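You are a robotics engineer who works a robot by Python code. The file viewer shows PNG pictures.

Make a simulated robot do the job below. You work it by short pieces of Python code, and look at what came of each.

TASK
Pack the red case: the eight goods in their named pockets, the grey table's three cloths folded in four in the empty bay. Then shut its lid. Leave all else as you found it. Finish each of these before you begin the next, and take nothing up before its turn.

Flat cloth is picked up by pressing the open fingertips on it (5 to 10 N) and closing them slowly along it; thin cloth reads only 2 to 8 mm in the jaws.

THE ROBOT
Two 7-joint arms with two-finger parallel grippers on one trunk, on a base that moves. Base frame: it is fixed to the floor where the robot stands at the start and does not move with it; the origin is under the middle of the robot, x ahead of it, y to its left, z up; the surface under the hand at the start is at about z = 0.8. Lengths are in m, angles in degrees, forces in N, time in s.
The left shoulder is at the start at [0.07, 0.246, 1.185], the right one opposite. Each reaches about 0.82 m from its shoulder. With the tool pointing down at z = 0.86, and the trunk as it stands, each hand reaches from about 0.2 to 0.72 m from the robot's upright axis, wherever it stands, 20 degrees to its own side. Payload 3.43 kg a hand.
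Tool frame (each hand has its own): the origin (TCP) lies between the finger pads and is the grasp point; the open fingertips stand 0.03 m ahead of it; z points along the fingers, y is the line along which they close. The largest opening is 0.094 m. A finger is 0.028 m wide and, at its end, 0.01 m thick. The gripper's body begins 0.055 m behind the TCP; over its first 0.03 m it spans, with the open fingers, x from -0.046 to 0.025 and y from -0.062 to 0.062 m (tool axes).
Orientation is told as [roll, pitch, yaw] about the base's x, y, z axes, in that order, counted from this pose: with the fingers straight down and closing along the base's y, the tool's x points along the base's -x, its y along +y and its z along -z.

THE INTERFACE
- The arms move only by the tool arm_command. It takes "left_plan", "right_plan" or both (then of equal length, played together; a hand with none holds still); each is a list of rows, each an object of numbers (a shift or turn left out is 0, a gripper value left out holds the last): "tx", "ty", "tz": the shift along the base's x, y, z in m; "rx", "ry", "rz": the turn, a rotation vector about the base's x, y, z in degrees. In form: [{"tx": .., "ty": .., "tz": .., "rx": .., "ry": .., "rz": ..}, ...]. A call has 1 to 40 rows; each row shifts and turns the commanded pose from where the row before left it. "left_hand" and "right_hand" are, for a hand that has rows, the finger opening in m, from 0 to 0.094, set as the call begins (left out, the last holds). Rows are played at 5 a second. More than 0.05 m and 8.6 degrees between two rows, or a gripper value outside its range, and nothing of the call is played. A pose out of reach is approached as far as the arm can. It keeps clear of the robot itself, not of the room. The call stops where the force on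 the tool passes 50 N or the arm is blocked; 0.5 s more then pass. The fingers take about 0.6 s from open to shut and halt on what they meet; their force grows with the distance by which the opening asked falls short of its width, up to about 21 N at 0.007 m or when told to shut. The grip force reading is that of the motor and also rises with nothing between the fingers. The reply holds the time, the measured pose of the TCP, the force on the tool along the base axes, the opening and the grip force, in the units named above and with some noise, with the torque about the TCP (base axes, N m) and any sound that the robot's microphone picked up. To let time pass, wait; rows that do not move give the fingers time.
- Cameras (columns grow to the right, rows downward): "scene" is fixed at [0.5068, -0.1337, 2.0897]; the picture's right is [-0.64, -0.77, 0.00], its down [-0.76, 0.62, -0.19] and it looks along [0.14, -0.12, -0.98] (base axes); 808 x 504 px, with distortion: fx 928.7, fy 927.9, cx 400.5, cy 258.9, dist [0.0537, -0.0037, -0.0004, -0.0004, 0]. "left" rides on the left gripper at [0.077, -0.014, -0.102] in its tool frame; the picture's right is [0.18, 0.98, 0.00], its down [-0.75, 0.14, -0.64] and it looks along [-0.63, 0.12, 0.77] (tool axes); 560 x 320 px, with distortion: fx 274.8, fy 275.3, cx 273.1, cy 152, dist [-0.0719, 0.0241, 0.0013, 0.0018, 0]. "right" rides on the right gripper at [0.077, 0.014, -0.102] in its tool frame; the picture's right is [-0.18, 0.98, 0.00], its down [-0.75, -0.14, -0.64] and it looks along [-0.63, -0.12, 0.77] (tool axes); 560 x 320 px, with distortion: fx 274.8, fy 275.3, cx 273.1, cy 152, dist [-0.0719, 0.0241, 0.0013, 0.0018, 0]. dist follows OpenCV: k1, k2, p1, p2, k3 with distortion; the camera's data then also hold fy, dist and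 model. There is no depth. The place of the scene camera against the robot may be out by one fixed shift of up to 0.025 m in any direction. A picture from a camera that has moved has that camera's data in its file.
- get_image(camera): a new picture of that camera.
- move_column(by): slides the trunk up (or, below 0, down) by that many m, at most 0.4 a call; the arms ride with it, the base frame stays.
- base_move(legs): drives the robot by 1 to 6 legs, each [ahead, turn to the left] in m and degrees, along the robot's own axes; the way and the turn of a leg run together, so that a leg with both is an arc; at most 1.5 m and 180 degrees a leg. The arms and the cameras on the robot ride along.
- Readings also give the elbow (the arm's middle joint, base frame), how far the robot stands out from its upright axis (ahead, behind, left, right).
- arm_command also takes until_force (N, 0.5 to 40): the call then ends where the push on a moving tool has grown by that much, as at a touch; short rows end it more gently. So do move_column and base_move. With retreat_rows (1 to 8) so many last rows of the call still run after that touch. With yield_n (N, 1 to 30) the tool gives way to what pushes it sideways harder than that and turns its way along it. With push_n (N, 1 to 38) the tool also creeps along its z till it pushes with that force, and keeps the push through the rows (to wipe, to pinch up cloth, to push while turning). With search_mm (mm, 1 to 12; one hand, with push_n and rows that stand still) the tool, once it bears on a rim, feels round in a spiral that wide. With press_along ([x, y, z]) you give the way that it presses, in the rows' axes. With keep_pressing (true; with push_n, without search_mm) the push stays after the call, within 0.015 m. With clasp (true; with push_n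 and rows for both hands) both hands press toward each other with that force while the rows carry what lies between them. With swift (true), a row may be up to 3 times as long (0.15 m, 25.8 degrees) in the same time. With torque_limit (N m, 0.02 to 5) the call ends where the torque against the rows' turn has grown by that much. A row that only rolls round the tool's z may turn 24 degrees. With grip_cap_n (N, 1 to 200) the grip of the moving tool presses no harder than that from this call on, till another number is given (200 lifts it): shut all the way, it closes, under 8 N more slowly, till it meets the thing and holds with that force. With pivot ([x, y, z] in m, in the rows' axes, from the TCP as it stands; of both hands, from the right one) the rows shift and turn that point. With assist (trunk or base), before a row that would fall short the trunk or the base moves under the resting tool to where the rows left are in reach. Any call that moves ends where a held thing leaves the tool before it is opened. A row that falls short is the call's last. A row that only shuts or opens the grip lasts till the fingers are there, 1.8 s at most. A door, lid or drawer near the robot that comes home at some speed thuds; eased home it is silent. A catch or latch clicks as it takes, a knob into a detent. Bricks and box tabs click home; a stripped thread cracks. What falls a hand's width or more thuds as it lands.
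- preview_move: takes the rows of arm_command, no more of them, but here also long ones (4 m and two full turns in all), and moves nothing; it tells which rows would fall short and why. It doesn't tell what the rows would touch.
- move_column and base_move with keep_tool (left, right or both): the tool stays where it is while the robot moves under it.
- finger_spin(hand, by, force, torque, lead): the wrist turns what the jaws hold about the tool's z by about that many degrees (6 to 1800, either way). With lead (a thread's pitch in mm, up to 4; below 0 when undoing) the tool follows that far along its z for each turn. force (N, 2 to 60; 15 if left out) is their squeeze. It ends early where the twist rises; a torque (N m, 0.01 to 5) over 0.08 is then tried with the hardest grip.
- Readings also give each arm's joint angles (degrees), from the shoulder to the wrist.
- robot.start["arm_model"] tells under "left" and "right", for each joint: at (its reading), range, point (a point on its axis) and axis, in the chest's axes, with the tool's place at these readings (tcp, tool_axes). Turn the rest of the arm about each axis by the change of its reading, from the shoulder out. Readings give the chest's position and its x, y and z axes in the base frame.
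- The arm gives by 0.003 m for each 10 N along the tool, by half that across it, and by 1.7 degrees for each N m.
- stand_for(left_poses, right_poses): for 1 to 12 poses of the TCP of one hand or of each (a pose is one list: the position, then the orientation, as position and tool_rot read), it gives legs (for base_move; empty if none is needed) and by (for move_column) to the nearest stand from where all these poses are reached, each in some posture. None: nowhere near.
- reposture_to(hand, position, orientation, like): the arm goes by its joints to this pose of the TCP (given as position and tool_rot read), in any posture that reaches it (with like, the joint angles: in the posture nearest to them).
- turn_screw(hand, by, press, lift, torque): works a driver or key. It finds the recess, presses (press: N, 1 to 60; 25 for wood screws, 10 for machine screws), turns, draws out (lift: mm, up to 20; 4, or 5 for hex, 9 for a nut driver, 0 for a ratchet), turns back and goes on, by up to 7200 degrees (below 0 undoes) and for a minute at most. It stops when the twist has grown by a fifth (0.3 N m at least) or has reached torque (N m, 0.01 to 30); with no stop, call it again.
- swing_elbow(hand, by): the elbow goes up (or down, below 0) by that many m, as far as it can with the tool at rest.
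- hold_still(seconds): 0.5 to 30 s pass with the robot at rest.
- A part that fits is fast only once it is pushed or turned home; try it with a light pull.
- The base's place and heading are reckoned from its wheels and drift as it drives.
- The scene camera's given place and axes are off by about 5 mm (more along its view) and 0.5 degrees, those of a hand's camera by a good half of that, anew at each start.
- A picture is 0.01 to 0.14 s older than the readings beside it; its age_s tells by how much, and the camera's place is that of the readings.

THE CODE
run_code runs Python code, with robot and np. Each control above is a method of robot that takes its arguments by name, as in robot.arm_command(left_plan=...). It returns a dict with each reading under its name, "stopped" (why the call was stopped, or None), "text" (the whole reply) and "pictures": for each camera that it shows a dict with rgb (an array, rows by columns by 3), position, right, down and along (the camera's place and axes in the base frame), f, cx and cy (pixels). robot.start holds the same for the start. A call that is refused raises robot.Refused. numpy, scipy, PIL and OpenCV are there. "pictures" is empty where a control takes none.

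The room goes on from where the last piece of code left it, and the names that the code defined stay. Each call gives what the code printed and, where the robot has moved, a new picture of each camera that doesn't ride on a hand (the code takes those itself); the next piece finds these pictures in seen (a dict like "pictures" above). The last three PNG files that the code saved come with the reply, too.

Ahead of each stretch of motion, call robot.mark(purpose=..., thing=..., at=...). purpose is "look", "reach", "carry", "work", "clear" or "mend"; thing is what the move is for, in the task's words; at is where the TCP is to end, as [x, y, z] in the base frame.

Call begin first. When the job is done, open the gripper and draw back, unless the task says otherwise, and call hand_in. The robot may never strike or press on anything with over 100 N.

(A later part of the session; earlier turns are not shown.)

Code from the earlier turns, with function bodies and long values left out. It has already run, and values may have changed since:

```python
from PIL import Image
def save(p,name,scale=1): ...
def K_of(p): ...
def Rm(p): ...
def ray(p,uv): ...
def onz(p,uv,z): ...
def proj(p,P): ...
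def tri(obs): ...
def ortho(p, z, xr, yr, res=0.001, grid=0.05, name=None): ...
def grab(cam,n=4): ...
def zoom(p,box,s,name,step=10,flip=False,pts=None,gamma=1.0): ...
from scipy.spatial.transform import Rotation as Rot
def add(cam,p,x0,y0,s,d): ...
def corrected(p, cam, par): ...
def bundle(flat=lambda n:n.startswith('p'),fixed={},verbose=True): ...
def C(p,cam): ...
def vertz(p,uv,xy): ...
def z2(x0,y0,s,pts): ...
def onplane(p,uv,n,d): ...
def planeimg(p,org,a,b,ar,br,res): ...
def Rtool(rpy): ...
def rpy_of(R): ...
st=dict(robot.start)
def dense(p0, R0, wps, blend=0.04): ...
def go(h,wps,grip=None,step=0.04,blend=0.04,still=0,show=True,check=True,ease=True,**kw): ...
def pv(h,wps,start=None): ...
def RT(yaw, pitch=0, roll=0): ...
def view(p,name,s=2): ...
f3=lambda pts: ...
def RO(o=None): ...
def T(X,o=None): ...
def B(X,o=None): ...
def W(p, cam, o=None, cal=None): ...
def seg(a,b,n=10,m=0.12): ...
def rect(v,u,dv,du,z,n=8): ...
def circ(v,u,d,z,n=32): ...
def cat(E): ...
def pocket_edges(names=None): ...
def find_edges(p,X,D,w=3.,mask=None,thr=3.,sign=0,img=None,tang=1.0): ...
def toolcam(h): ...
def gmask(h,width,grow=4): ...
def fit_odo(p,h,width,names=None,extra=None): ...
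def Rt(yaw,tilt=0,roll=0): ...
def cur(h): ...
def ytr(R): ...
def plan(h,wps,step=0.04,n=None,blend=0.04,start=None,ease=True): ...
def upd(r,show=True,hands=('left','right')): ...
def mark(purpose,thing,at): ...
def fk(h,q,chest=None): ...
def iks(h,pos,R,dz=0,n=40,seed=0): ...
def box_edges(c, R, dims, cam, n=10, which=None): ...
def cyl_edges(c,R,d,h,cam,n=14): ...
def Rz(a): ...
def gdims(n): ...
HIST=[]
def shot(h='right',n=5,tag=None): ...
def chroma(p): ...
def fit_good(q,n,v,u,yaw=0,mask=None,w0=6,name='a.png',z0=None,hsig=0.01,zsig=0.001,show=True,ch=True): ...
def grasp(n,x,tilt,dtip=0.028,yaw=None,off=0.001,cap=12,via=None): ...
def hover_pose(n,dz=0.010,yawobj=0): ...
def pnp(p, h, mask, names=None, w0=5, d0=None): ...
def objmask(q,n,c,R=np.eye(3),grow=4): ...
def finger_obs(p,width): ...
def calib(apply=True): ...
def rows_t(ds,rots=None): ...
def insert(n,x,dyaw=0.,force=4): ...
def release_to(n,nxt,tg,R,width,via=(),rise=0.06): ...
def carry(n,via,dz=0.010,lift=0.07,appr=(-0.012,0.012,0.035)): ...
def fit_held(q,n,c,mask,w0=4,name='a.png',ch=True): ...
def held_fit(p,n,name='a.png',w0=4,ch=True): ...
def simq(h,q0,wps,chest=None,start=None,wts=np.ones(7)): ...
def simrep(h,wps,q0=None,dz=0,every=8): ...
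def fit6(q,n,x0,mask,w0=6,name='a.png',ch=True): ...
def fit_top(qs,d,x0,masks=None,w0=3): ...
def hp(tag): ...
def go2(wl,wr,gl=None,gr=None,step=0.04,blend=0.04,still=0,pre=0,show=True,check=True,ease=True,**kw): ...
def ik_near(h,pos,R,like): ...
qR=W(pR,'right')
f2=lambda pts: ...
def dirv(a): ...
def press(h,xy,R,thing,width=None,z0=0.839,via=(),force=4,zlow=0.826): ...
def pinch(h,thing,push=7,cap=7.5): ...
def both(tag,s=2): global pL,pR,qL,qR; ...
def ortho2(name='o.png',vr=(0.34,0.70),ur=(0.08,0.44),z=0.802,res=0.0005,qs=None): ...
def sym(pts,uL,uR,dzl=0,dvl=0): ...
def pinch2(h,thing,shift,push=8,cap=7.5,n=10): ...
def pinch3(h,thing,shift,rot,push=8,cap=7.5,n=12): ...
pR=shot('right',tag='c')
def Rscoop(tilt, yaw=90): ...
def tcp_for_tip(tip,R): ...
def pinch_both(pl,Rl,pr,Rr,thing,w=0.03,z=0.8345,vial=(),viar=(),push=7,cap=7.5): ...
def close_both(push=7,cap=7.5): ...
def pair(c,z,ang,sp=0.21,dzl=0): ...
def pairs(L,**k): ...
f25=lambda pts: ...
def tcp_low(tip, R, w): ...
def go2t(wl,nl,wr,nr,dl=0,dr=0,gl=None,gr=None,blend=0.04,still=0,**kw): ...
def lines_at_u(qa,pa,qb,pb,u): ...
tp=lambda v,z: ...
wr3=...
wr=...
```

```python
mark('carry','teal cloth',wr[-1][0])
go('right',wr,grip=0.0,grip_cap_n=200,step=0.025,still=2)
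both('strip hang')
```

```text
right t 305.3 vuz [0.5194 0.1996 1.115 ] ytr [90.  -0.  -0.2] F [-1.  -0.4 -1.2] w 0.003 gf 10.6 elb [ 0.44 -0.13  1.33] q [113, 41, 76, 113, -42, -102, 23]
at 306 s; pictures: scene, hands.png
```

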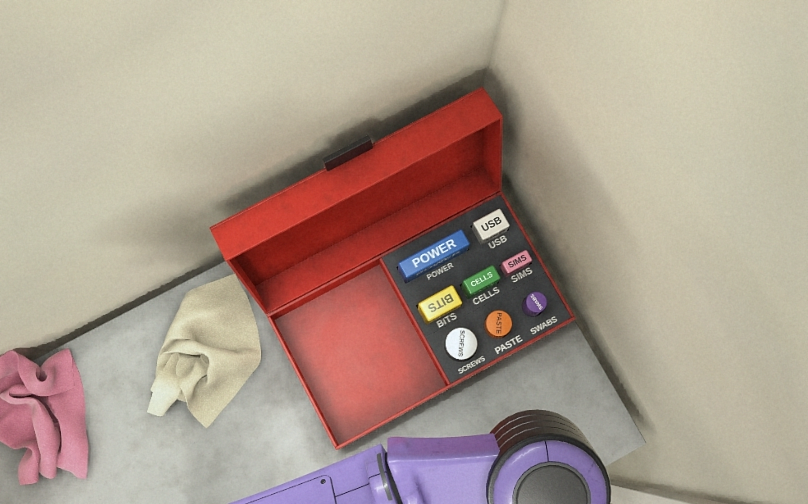

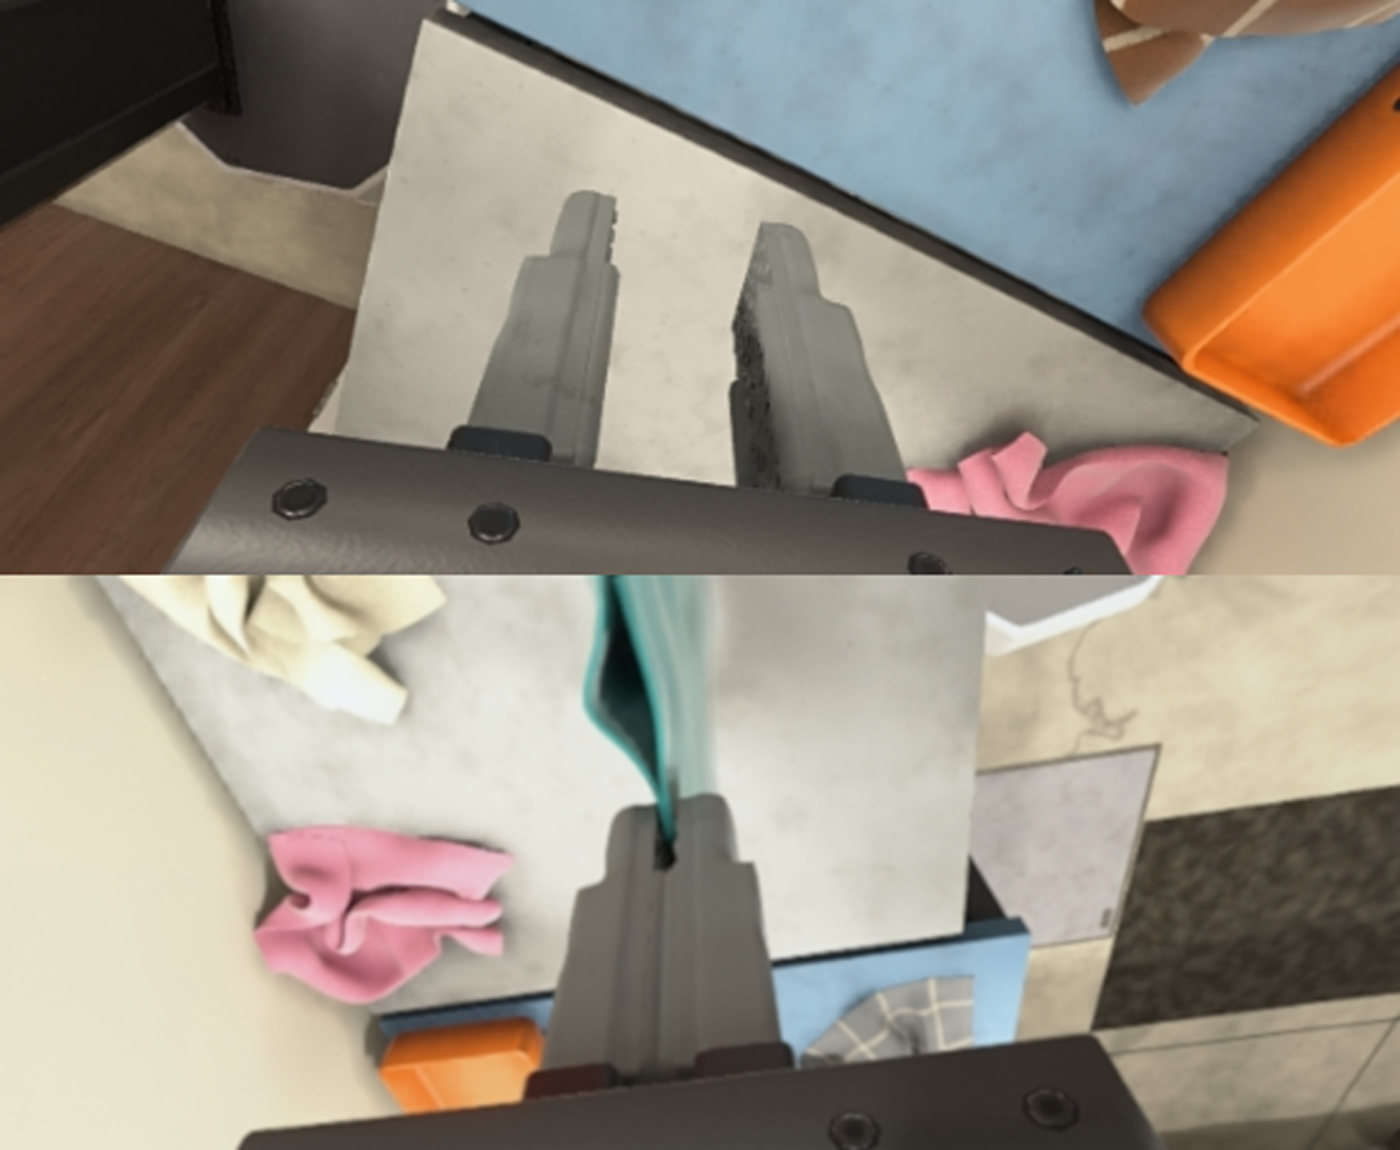

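```python
def swing_sim(h,q,dzel):
    q=np.array(q,float); p0,R0,pts=fk(h,q); z0=pts[3][2]
    for it in range(400):
        p,R,pts=fk(h,q); J=np.zeros((7,7))
        for j in range(7):
            d=q.copy();d[j]+=0.01;p2,R2,pt2=fk(h,d);J[:,j]=np.r_[p2-p,Rot.from_matrix(R2@R.T).as_rotvec(),pt2[3][2]-pts[3][2]]/0.01
        e=np.r_[p0-p,Rot.from_matrix(R0@R.T).as_rotvec(),np.clip(z0+dzel-pts[3][2],-0.003,0.003)]
        if np.abs(e).max()<1e-4: break
        q+=np.linalg.solve(J,e)
    return q
for dz in(0.04,0.07):
    q=swing_sim('right',st['right_joint angles'],dz); print(dz); simrep('right',wr3,q0=q,every=12)
qs=W(grab('scene'),'scene')
ortho(qs,0.85,(0.50,0.80),(-0.18,0.08),0.0004,grid=0.02,name='o.png')
```

```text
0.04
[124.  38.  64. 113. -40. -92.  16.] [ 0.43 -0.12  1.37]
[ 128.   57.   60.  117.  -40. -101.    6.] [ 0.38 -0.2   1.34]
[ 132.   75.   57.  116.  -41. -113.   -3.] [ 0.32 -0.26  1.3 ]
[122.  74.  54. 108. -53. -99. -17.] [ 0.34 -0.25  1.28]
[106.  58.  55.  84. -55. -83. -33.] [ 0.4  -0.2   1.27]
[100.  65.  50.  98. -80. -62. -26.] [ 0.38 -0.23  1.25]
[  97.   70.   47.  107. -101.  -54.  -14.] [ 0.36 -0.24  1.24]
min elbow u [ 0.311 -0.269  1.28 ]
0.07
[131.  34.  56. 113. -37. -84.  10.] [ 0.41 -0.1   1.4 ]
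[137.  53.  49. 117. -39. -94.   1.] [ 0.37 -0.19  1.37]
[ 144.   73.   43.  116.  -41. -107.   -7.] [ 0.32 -0.26  1.32]
[133.  71.  41. 108. -52. -94. -20.] [ 0.34 -0.25  1.3 ]
[112.  55.  45.  84. -52. -78. -35.] [ 0.41 -0.19  1.29]
[109.  61.  39.  98. -78. -57. -27.] [ 0.39 -0.22  1.27]
[ 106.   66.   35.  107. -101.  -49.  -13.] [ 0.37 -0.23  1.26]
min elbow u [ 0.309 -0.267  1.296]
at 308 s; pictures: o.png
```

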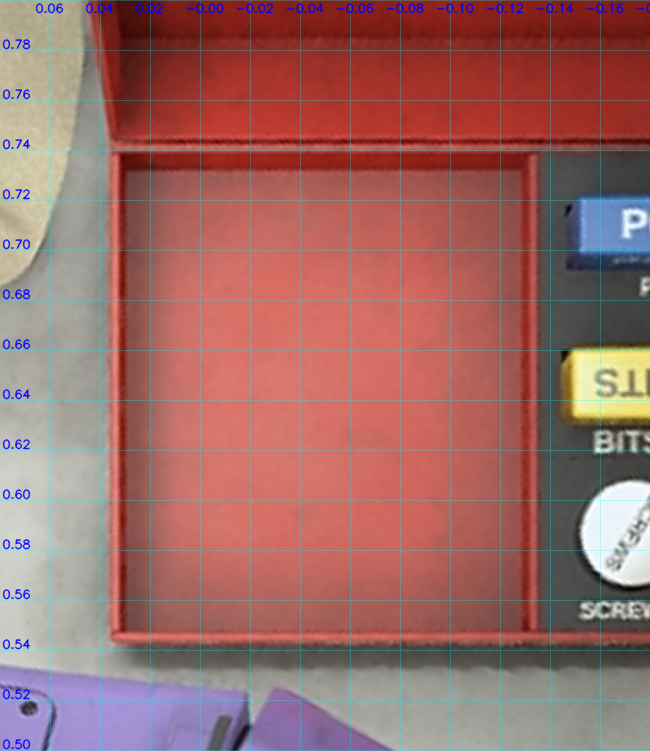

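```python
ub=-0.048
w1=[([0.60,0.12,1.128],Rt(90)),([0.69,0.0,1.128],Rt(90)),([0.712,ub,1.125],Rt(90))]
w2=[([0.712,ub,1.085],Rt(90)),([0.695,ub,1.05],Rt(90)),([0.58,ub,0.955],Rt(90))]
w3=[([0.69,ub,0.85],Rt(90))]
simrep('right',w1+w2+w3,every=5)
print(robot.preview_move(right_plan=plan('right',w1+w2+w3,0.04))['text'])
```

```text
[ 113.   41.   76.  113.  -42. -102.   23.] [ 0.44 -0.13  1.33]
[ 112.   46.   76.  109.  -42. -105.   16.] [ 0.43 -0.15  1.32]
[ 112.   49.   76.  104.  -41. -108.    9.] [ 0.42 -0.16  1.31]
[ 111.   52.   76.   98.  -42. -111.    2.] [ 0.42 -0.18  1.31]
[ 109.   54.   77.   91.  -42. -112.   -5.] [ 0.41 -0.18  1.3 ]
[ 108.   55.   77.   83.  -43. -114.  -13.] [ 0.41 -0.19  1.3 ]
[ 106.   56.   78.   76.  -44. -114.  -21.] [ 0.41 -0.19  1.29]
[ 101.   58.   78.   78.  -49. -107.  -24.] [ 0.41 -0.2   1.27]
[  98.   63.   76.   88.  -55. -101.  -23.] [ 0.39 -0.22  1.26]
[ 96.  70.  75.  98. -60. -96. -21.] [ 0.37 -0.24  1.25]
[ 93.  75.  73. 107. -67. -91. -19.] [ 0.34 -0.25  1.24]
[ 89.  72.  71. 103. -70. -85. -22.] [ 0.35 -0.25  1.23]
[ 85.  64.  71.  91. -70. -79. -28.] [ 0.38 -0.22  1.22]
[ 80.  55.  72.  76. -68. -74. -36.] [ 0.41 -0.19  1.2 ]
[ 79.  53.  72.  72. -68. -74. -38.] [ 0.42 -0.18  1.2 ]
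min elbow u [ 0.342 -0.254  1.239]
every row is in reach
at 308 s; pictures: scene
```

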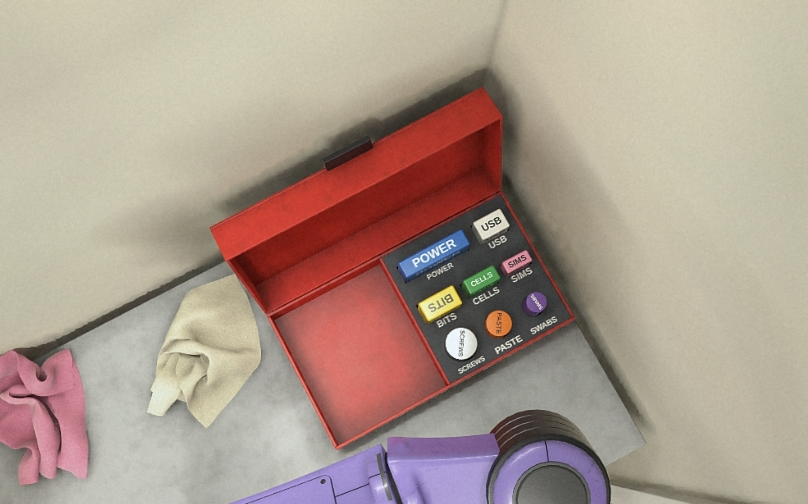

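```python
ub=-0.05
w1=[([0.60,0.125,1.135],Rt(90)),([0.68,0.02,1.135],Rt(90)),([0.708,-0.04,1.132],Rt(90)),([0.715,ub,1.115],Rt(90))]
mark('carry','teal cloth',w1[-1][0])
go('right',w1,step=0.022,still=3)
both('over bay')
```

```text
right t 312.0 vuz [ 0.7155 -0.0504  1.1155] ytr [90.   0.1  0.1] F [-1.4  0.3 -0.4] w 0.003 gf 10.9 elb [ 0.41 -0.19  1.28] q [105, 56, 78, 74, -45, -114, -23]
at 312 s; pictures: scene, hands.png
```

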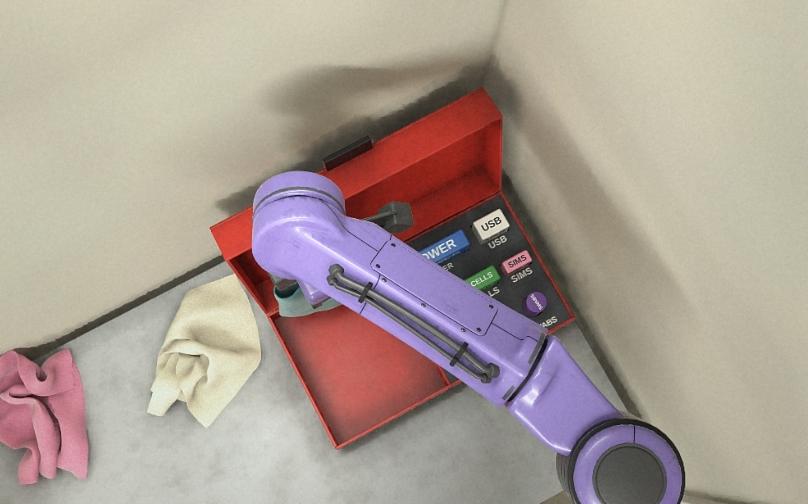

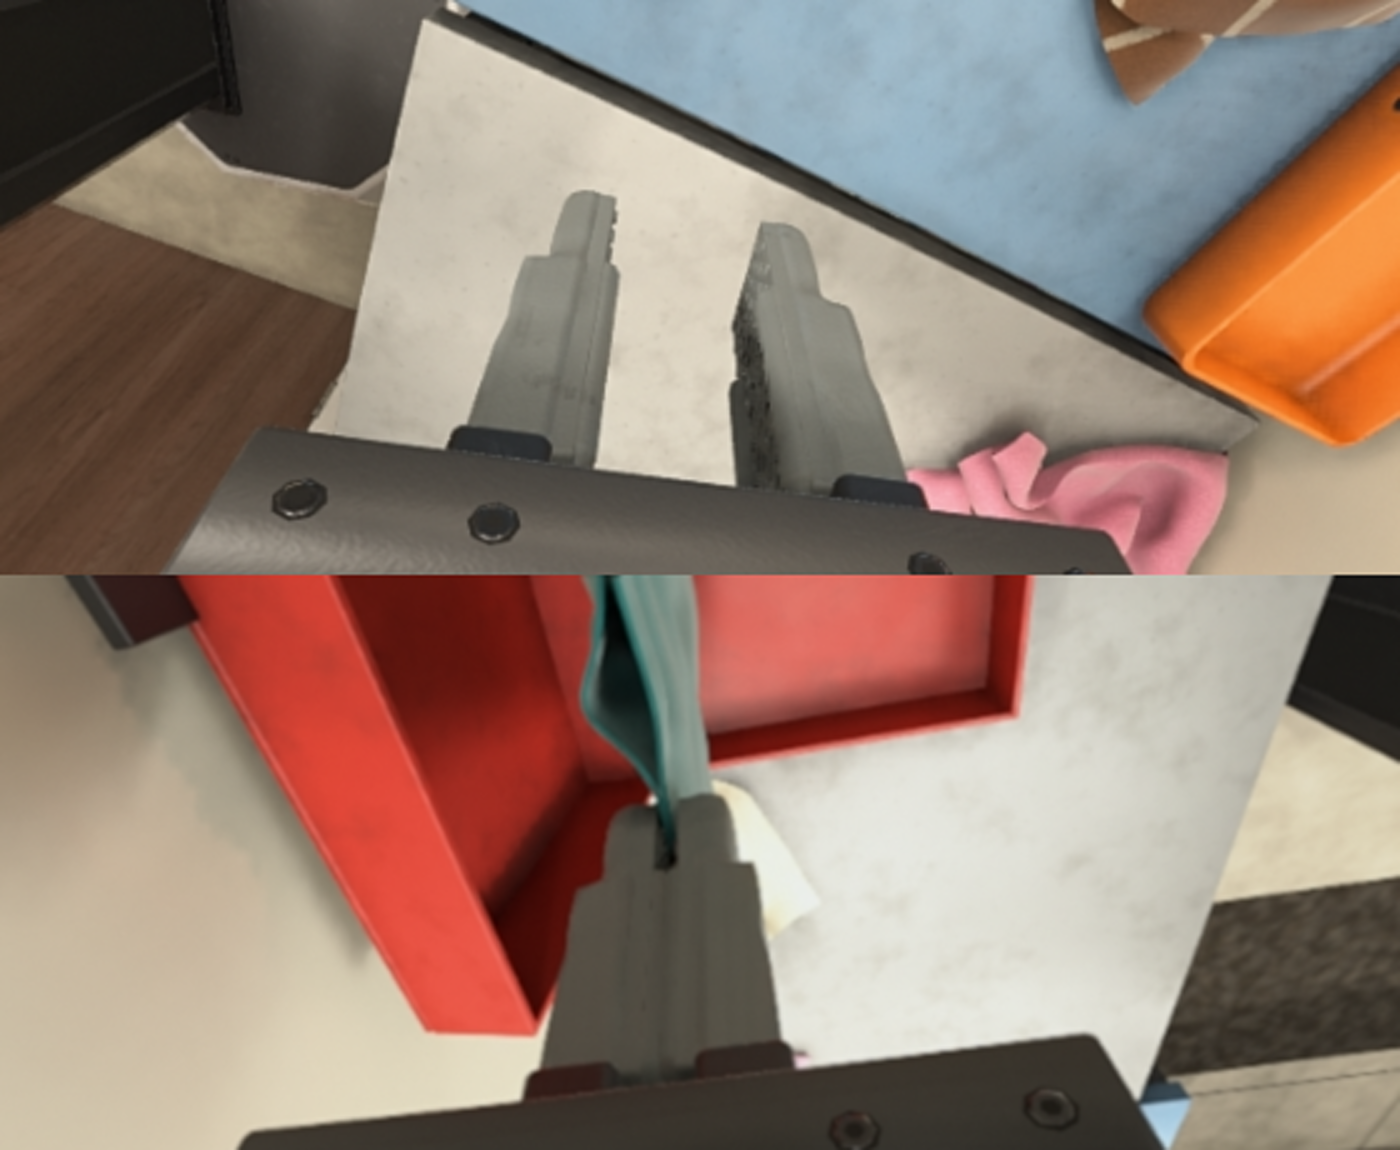

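```python
print(onz(qR,f25([[600,2],[620,2],[695,2],[700,130],[712,210]]),0.855))
qs=W(grab('scene'),'scene')
zoom(qs,(250,250,380,350),8,'z.png')
print(onz(qs,np.array([[277,291],[281,314],[300,316]]),0.855), onz(qs,np.array([[277,291],[281,314],[300,316]]),1.09))
```

```text
[[ 0.7505 -0.0718  0.855 ]
 [ 0.7411 -0.0699  0.855 ]
 [ 0.706  -0.0633  0.855 ]
 [ 0.714  -0.0015  0.855 ]
 [ 0.715   0.0452  0.855 ]]
[[ 0.7631  0.0083  0.855 ]
 [ 0.7332  0.0176  0.855 ]
 [ 0.7189 -0.0032  0.855 ]] [[ 0.7166 -0.0012  1.09  ]
 [ 0.6925  0.0063  1.09  ]
 [ 0.681  -0.0105  1.09  ]]
at 313 s; pictures: z.png
```

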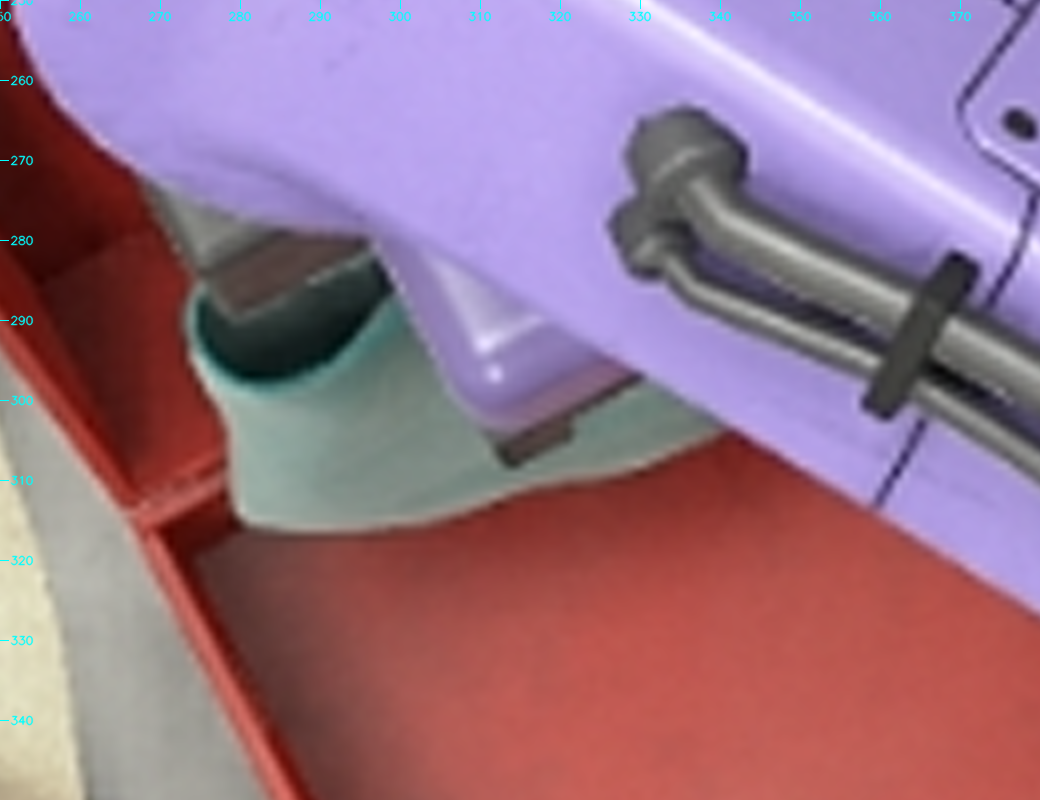

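```python
ub=-0.056
w2=[([0.704,ub,1.112],Rt(90)),([0.70,ub,1.086],Rt(90)),([0.688,ub,1.066],Rt(90)),([0.578,ub,0.953],Rt(90))]
mark('work','teal cloth',w2[-1][0])
go('right',w2,step=0.014,blend=0.01,still=1)
both('bay half')
qs=W(grab('scene'),'scene'); ortho2('o.png',vr=(0.52,0.78),ur=(-0.16,0.06),z=0.812,res=0.0004,qs=(qs,qR))
```

```text
right t 316.8 vuz [ 0.5773 -0.0562  0.9532] ytr [90.   0.1  0.1] F [ 0.2 -0.2 -0.2] w 0.003 gf 10.4 elb [ 0.33 -0.26  1.24] q [93, 78, 70, 110, -70, -88, -20]
at 317 s; pictures: scene, hands.png, o.png
```

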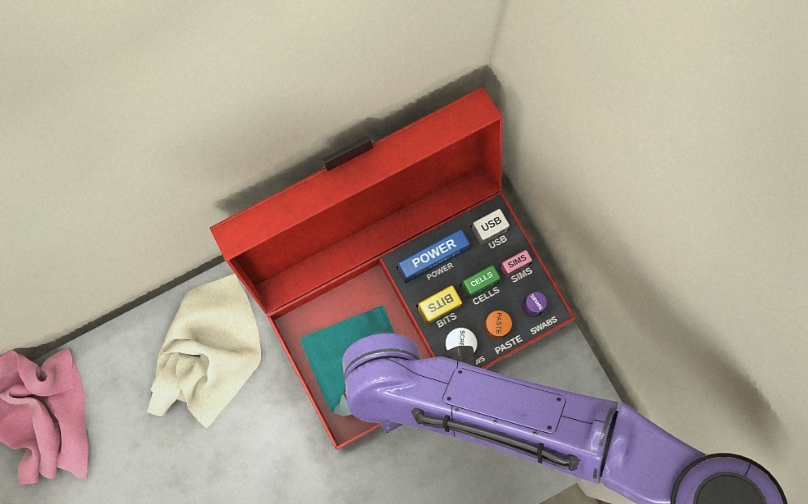

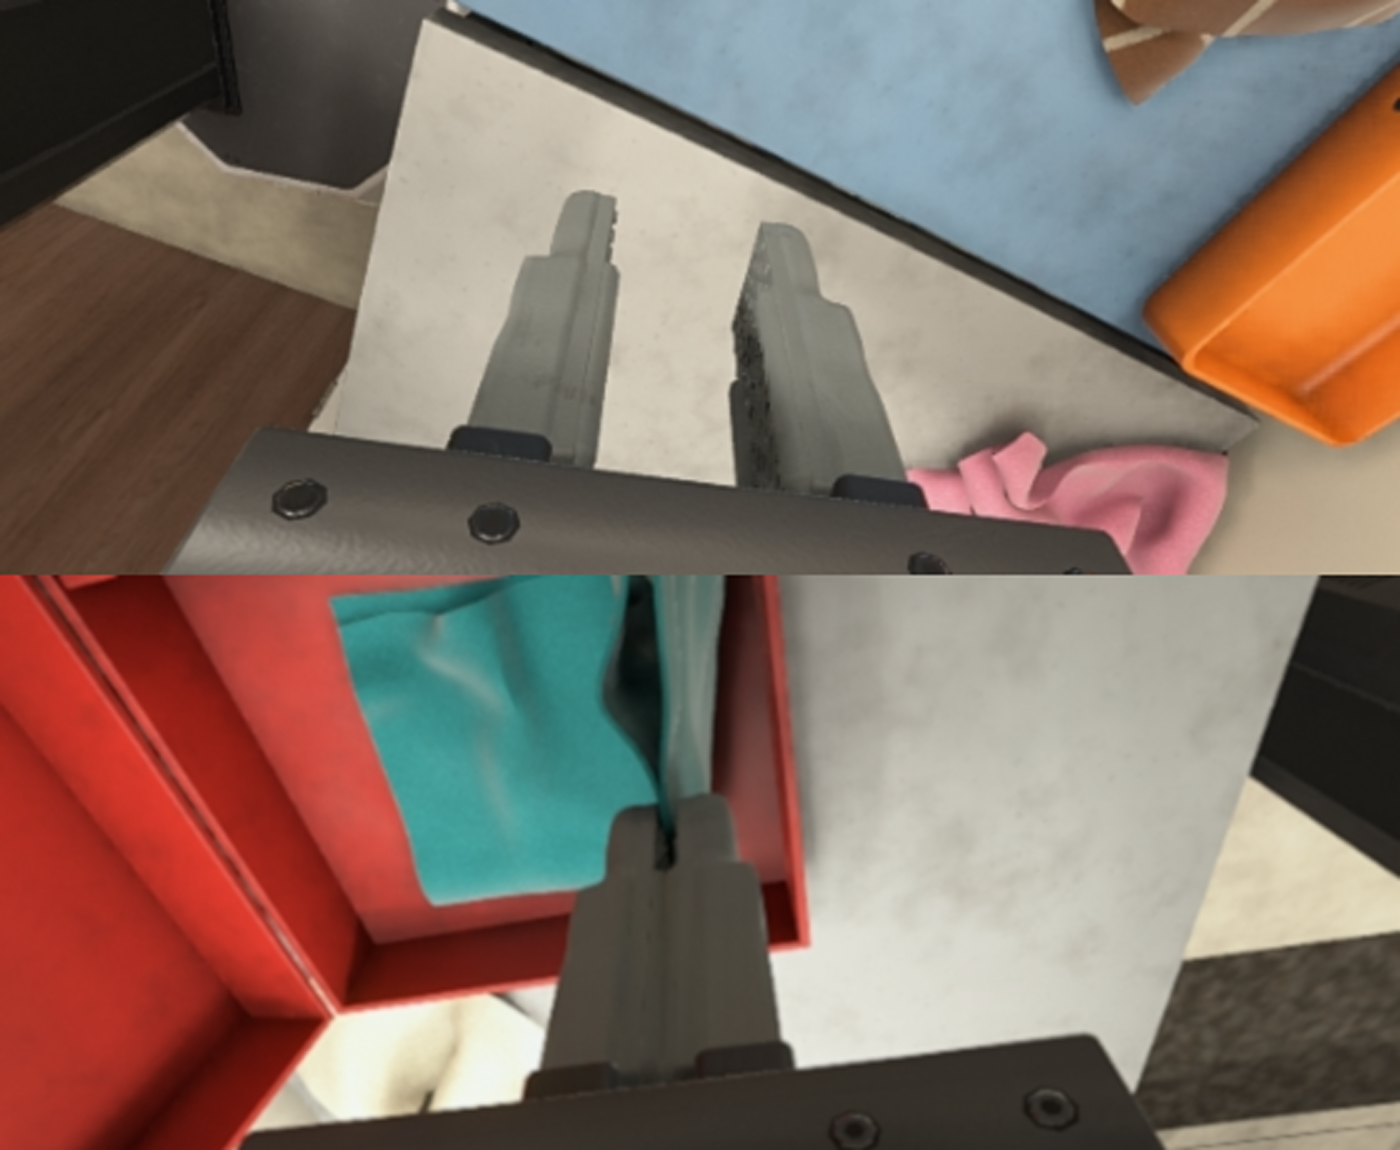

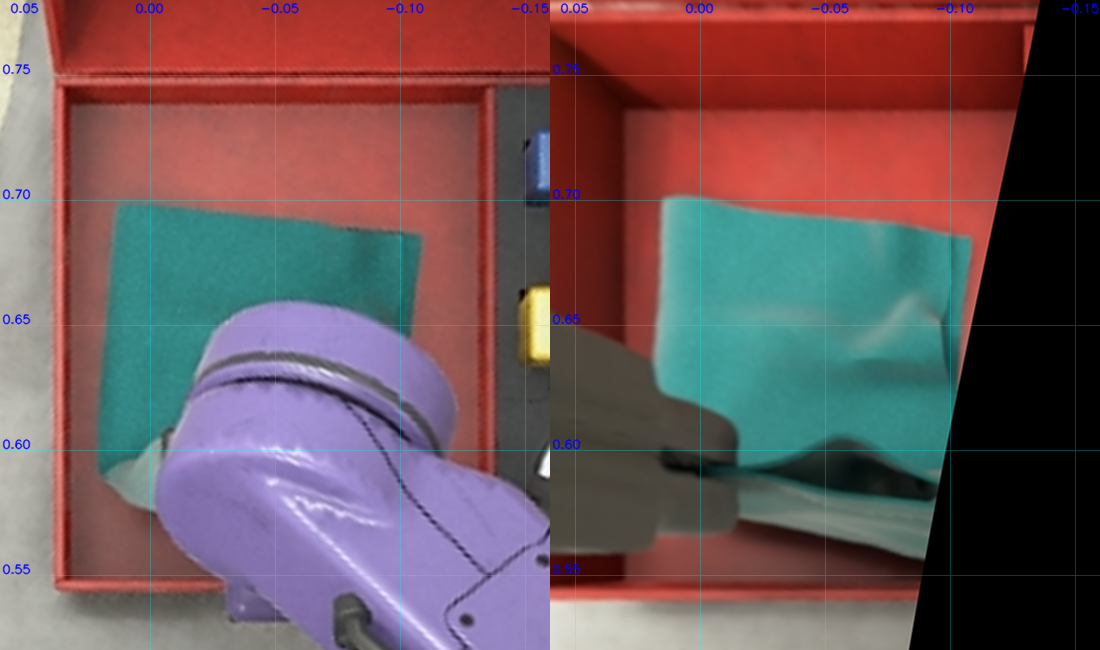

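```python
w3=[([0.63,-0.049,0.912],Rt(86)),([0.672,-0.046,0.865],Rt(84.3)),([0.682,-0.0465,0.851],Rt(84.3))]
mark('work','teal cloth',w3[-1][0])
go('right',w3,step=0.015,blend=0.01,still=1)
both('bay folded')
qs=W(grab('scene'),'scene'); ortho2('o.png',vr=(0.52,0.78),ur=(-0.16,0.06),z=0.815,res=0.0004,qs=(qs,qR))
```

```text
right t 319.6 vuz [ 0.6825 -0.0464  0.851 ] ytr [84.5 -0.3 -0. ] F [-1.1 -0.   0. ] w 0.003 gf 10.3 elb [ 0.42 -0.18  1.19] q [78, 53, 73, 73, -69, -74, -31]
at 320 s; pictures: scene, hands.png, o.png
```

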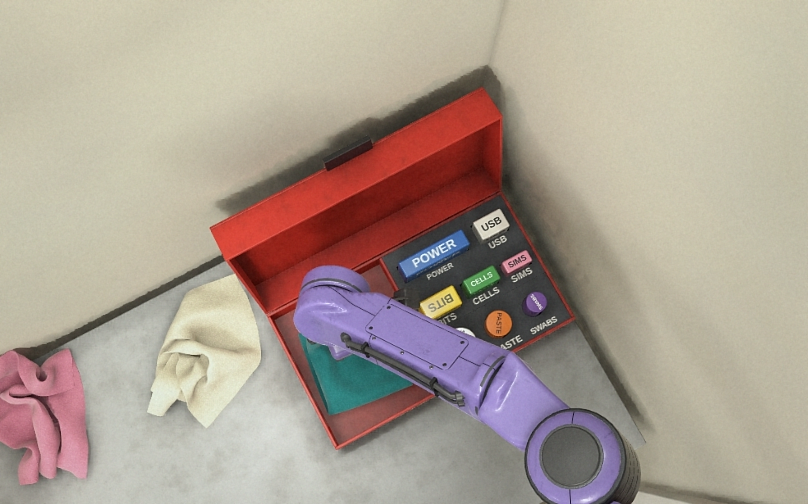

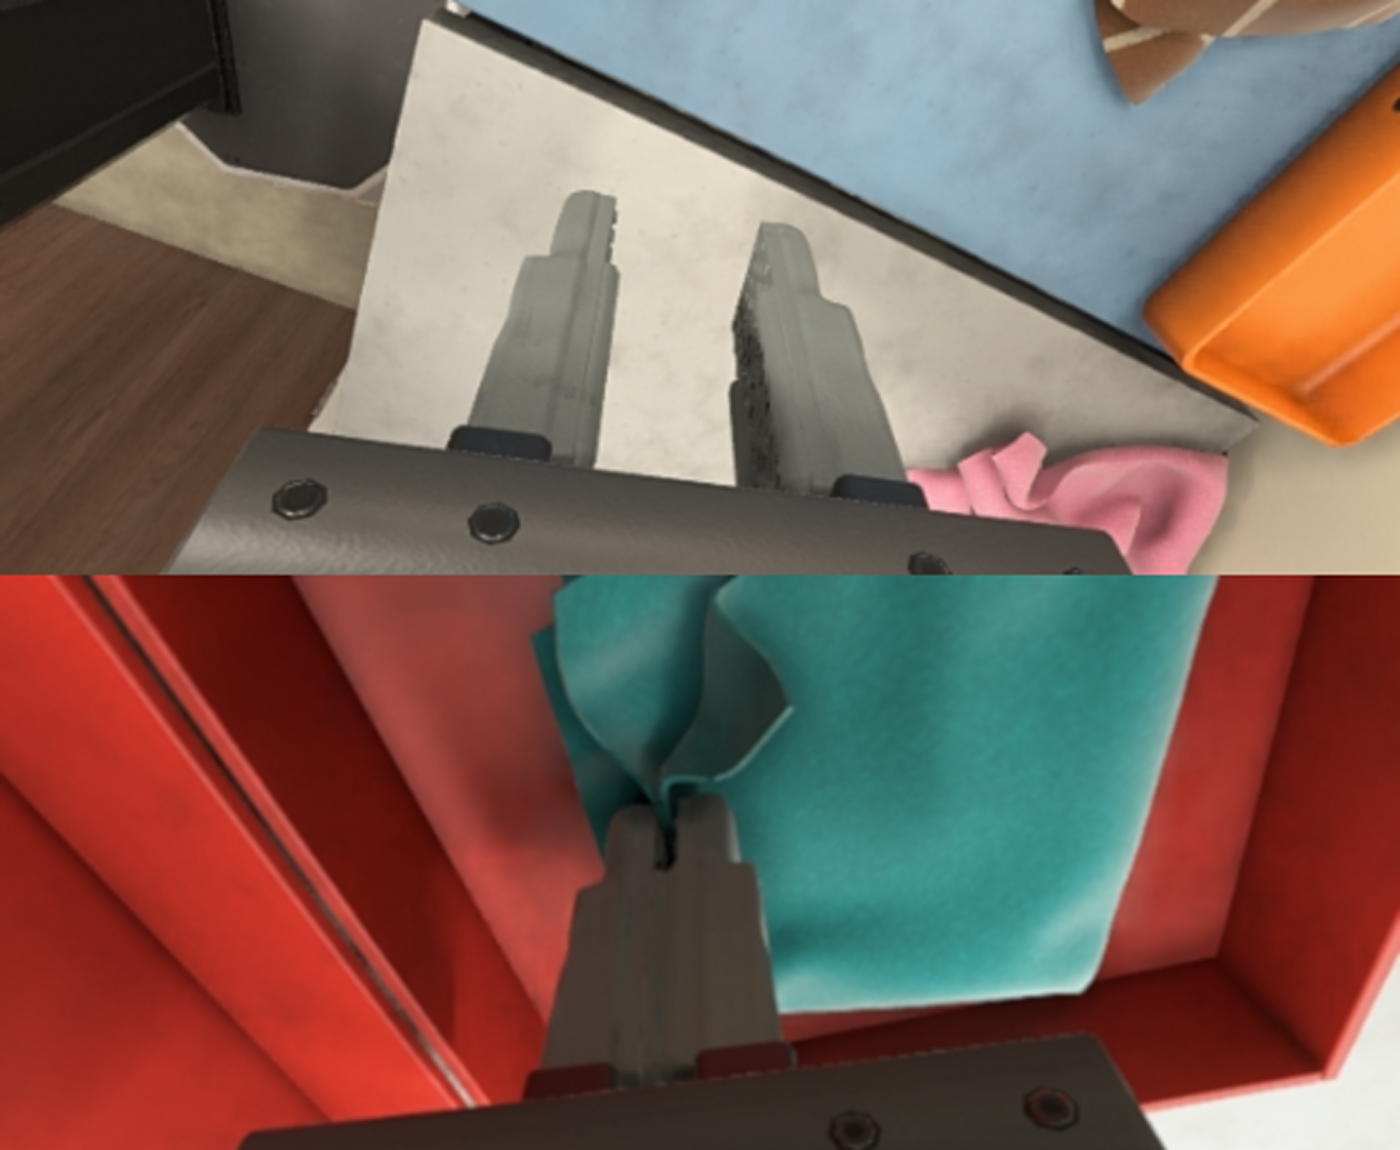

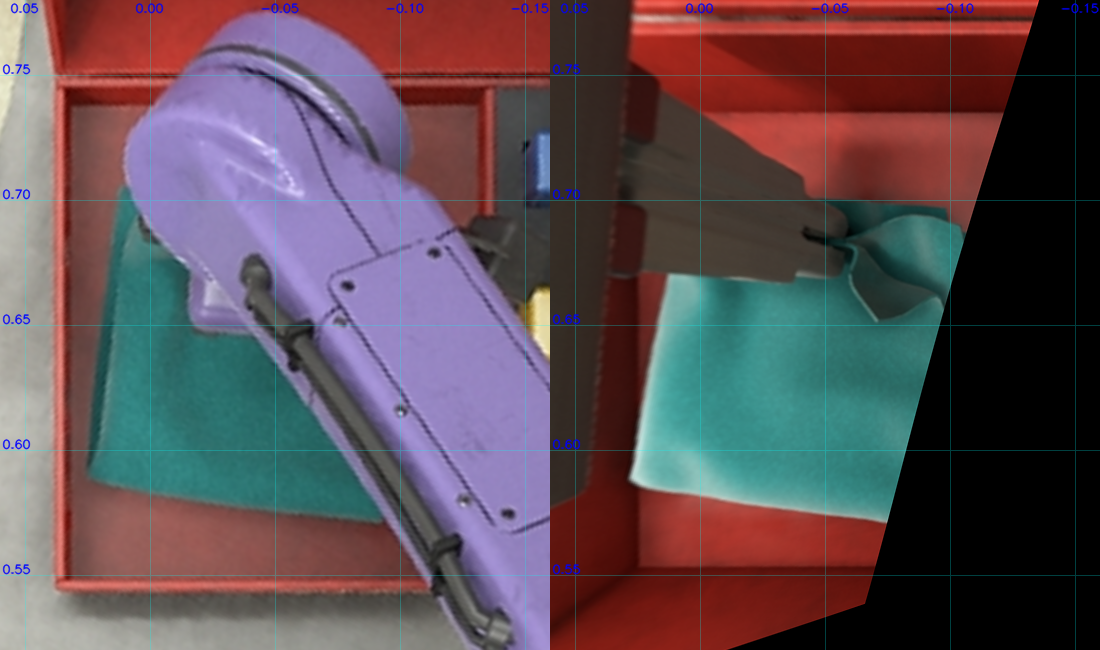

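```python
mark('work','teal cloth',[0.691,-0.0465,0.851])
go('right',[([0.691,-0.0465,0.851],None)],step=0.005,ease=False)
mark('clear','teal cloth',[0.69,-0.04,0.95])
go('right',[([0.697,-0.047,0.852],None),([0.706,-0.048,0.858],None),([0.706,-0.048,0.885],None)],grip=0.022,step=0.006,blend=0.004,ease=False)
go('right',[([0.69,-0.035,0.95],Rt(88))],step=0.03)
both('bay released')
qs=W(grab('scene'),'scene'); ortho2('o.png',vr=(0.52,0.78),ur=(-0.16,0.06),z=0.815,res=0.0004,qs=(qs,qR))
```

```text
right t 320.6 vuz [ 0.6905 -0.0466  0.8507] ytr [84.4 -0.3 -0.1] F [-1.2  0.3 -0.9] w 0.003 gf 10.3 elb [ 0.42 -0.17  1.19] q [78, 52, 74, 70, -68, -74, -32]
right t 322.8 vuz [ 0.7063 -0.0477  0.8845] ytr [84.4 -0.3 -0.1] F [-1.   0.4 -1. ] w 0.0218 gf 0.1 elb [ 0.42 -0.17  1.21] q [82, 52, 73, 69, -65, -79, -33]
right t 324.3 vuz [ 0.6898 -0.0359  0.9506] ytr [87.7 -0.1  0.2] F [-0.5  0.2 -0.8] w 0.0218 gf 0.0 elb [ 0.41 -0.19  1.23] q [88, 57, 76, 80, -62, -88, -27]
at 324 s; pictures: scene, hands.png, o.png
```

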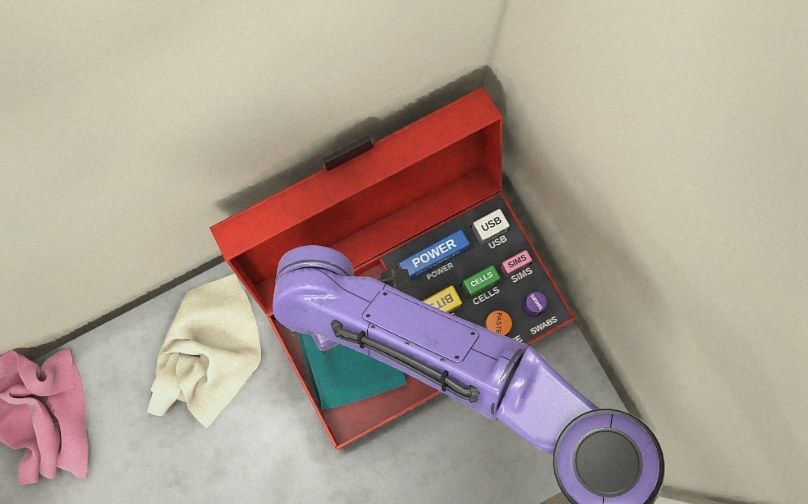

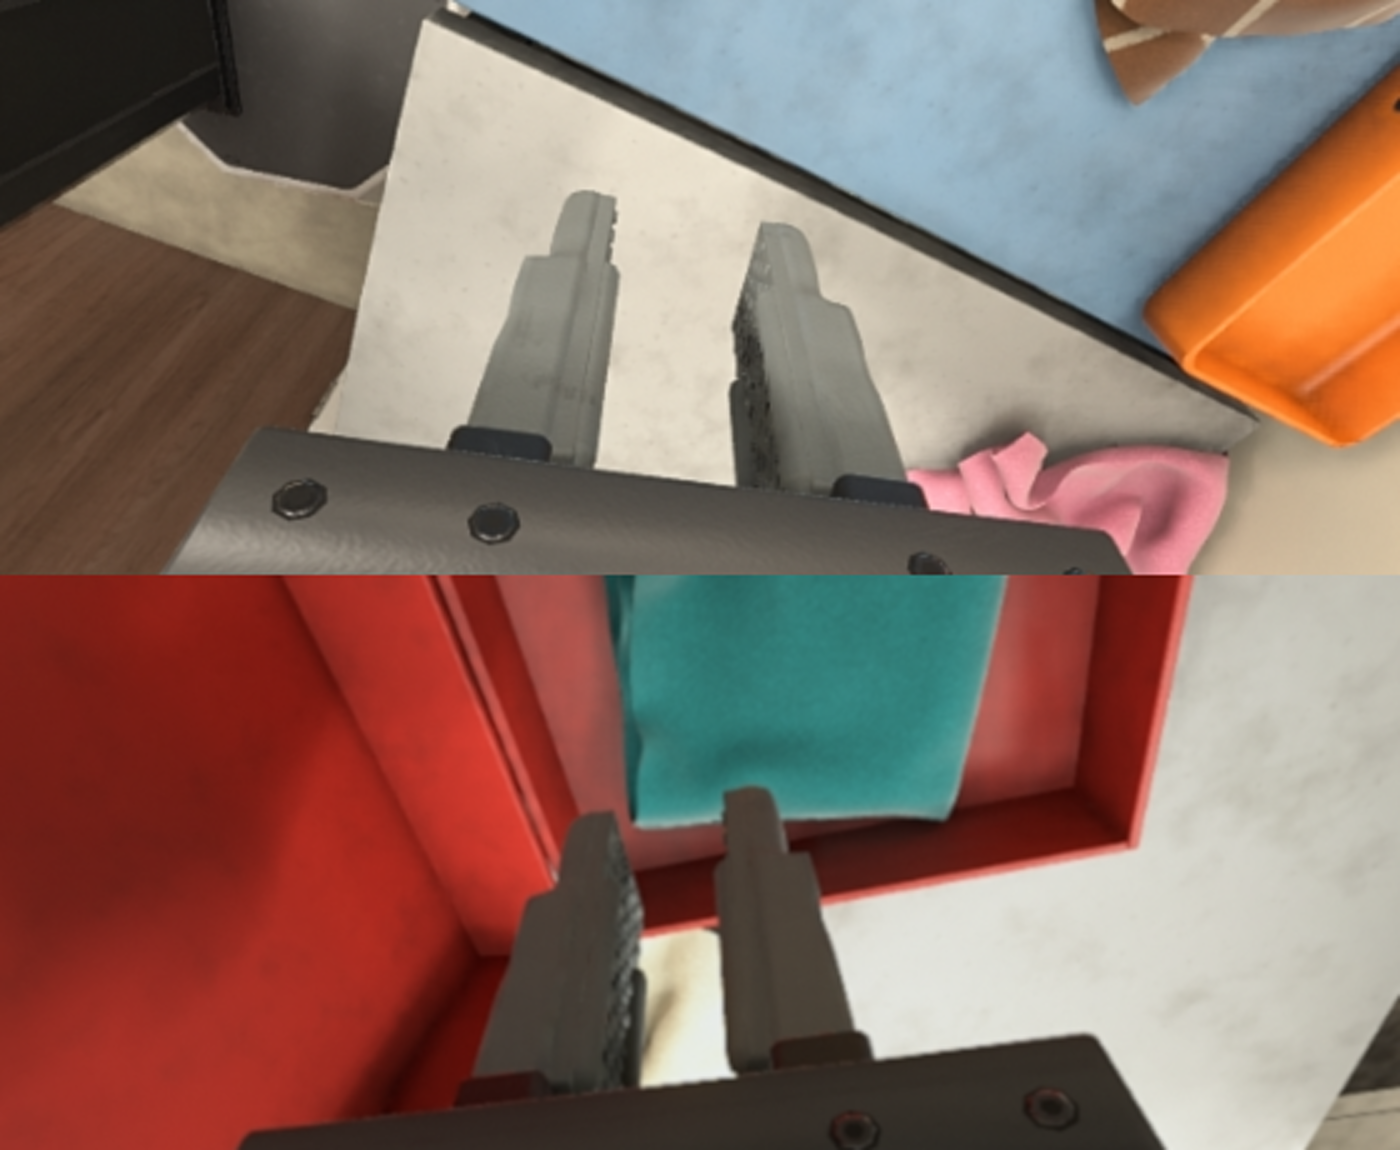

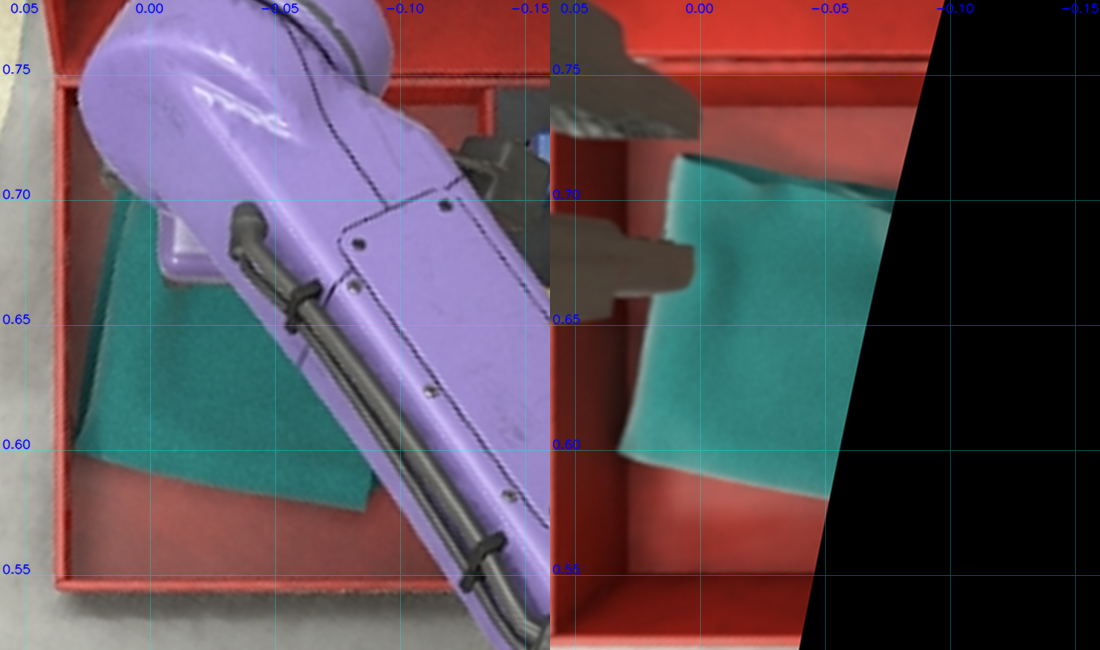

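```python
qs=W(grab('scene',8),'scene')
qH=W([h_ for h_ in HIST if h_[0]=='c strip hang R'][-1][2],'right')
def gam(im,g): return (255*(im/255.)**g).astype(np.uint8)
a=ortho(qs,0.805,(0.62,0.86),(0.02,0.27),0.00035,grid=0.02); b=ortho(qH,0.805,(0.62,0.86),(0.02,0.27),0.00035,grid=0.02)
Image.fromarray(gam(np.hstack([a,b]),1.8)).save('o.png')
L_=[]
for i,(tag,h,p,o,s) in enumerate(HIST):
    if tag and tag.startswith('c '):
        q=W(p,h,o); uv=proj(q,np.array([[0.74,0.15,0.81]]))[0]
        if np.isfinite(uv).all() and 20<uv[0]<540 and 15<uv[1]<170: L_.append(i); print(i,tag,uv.round(),q['position'].round(2))
```

```text
28 c teal R0 [ 70. 132.] [0.46 0.01 1.07]
31 c teal R1 [ 71. 133.] [0.46 0.01 1.07]
38 c teal hang R [133.  28.] [0.52 0.08 1.22]
39 c teal hang L [356. 140.] [0.53 0.43 1.22]
40 c teal hang2 R [133.  28.] [0.52 0.08 1.22]
41 c teal hang2 L [356. 140.] [0.53 0.43 1.22]
42 c teal taut R [136.  32.] [0.52 0.07 1.22]
43 c teal taut L [355. 142.] [0.53 0.44 1.22]
52 c teal hang3 R [80. 54.] [0.46 0.07 1.17]
53 c teal hang3 L [392. 160.] [0.46 0.44 1.19]
54 c teal half R [128.  81.] [0.6  0.07 1.02]
108 c over bay R [279. 128.] [ 0.7  -0.13  1.22]
at 324 s; pictures: o.png
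```

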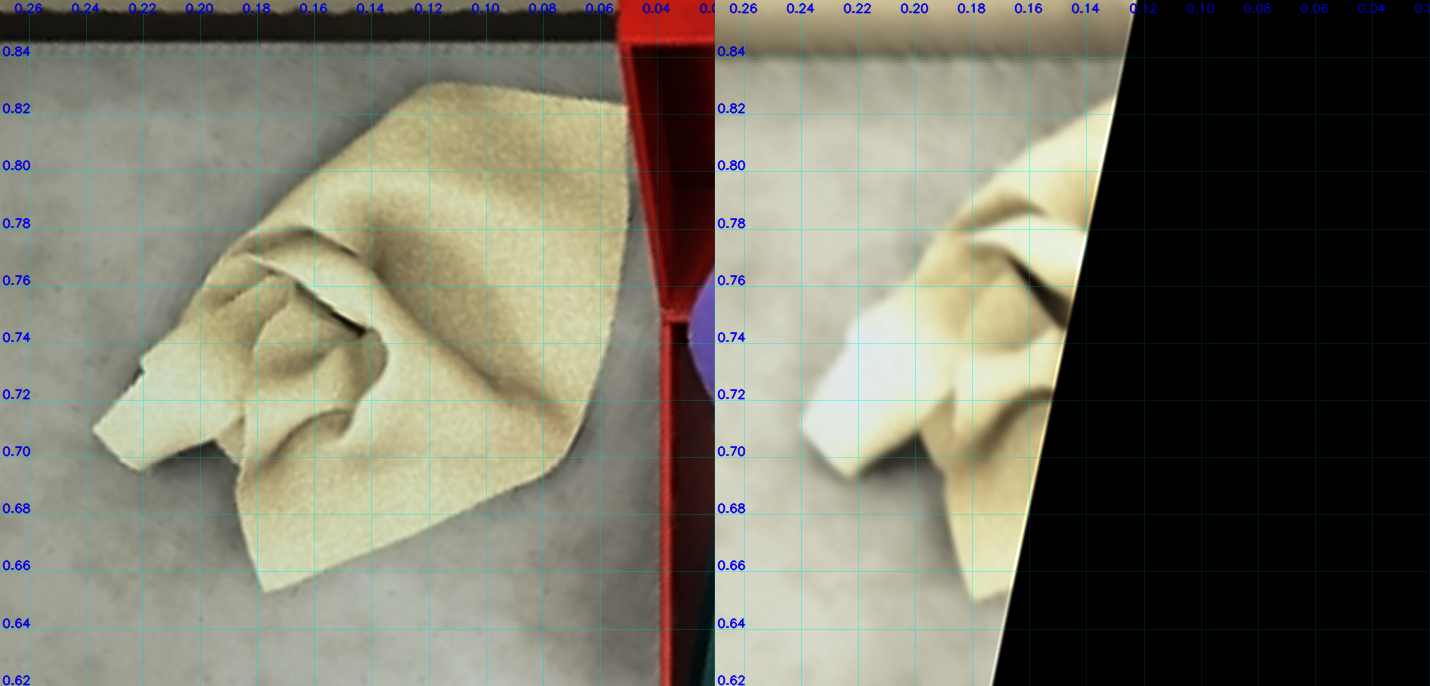

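```python
tg=[0.68,0.158,0.834]
mark('reach','cream cloth',tg)
wr=[([0.672,0.03,0.955],Rt(90)),([0.674,0.125,0.91],Rt(90)),([0.68,0.158,0.855],Rt(90)),(tg,Rt(90))]
go('right',wr,grip=0.014,step=0.028,blend=0.02)
both('cream press'); qs=W(grab('scene'),'scene'); ortho2('o.png',vr=(0.52,0.84),ur=(-0.16,0.26),z=0.81,res=0.0006,qs=(qs,qR))
```

```text
right t 327.2 vuz [0.6801 0.1584 0.8342] ytr [90.3  0.1  0.1] F [-0.5  0.3 -0.9] w 0.0137 gf 0.0 elb [ 0.46 -0.05  1.17] q [76, 26, 74, 62, -70, -76, -19]
at 327 s; pictures: scene, hands.png, o.png
```

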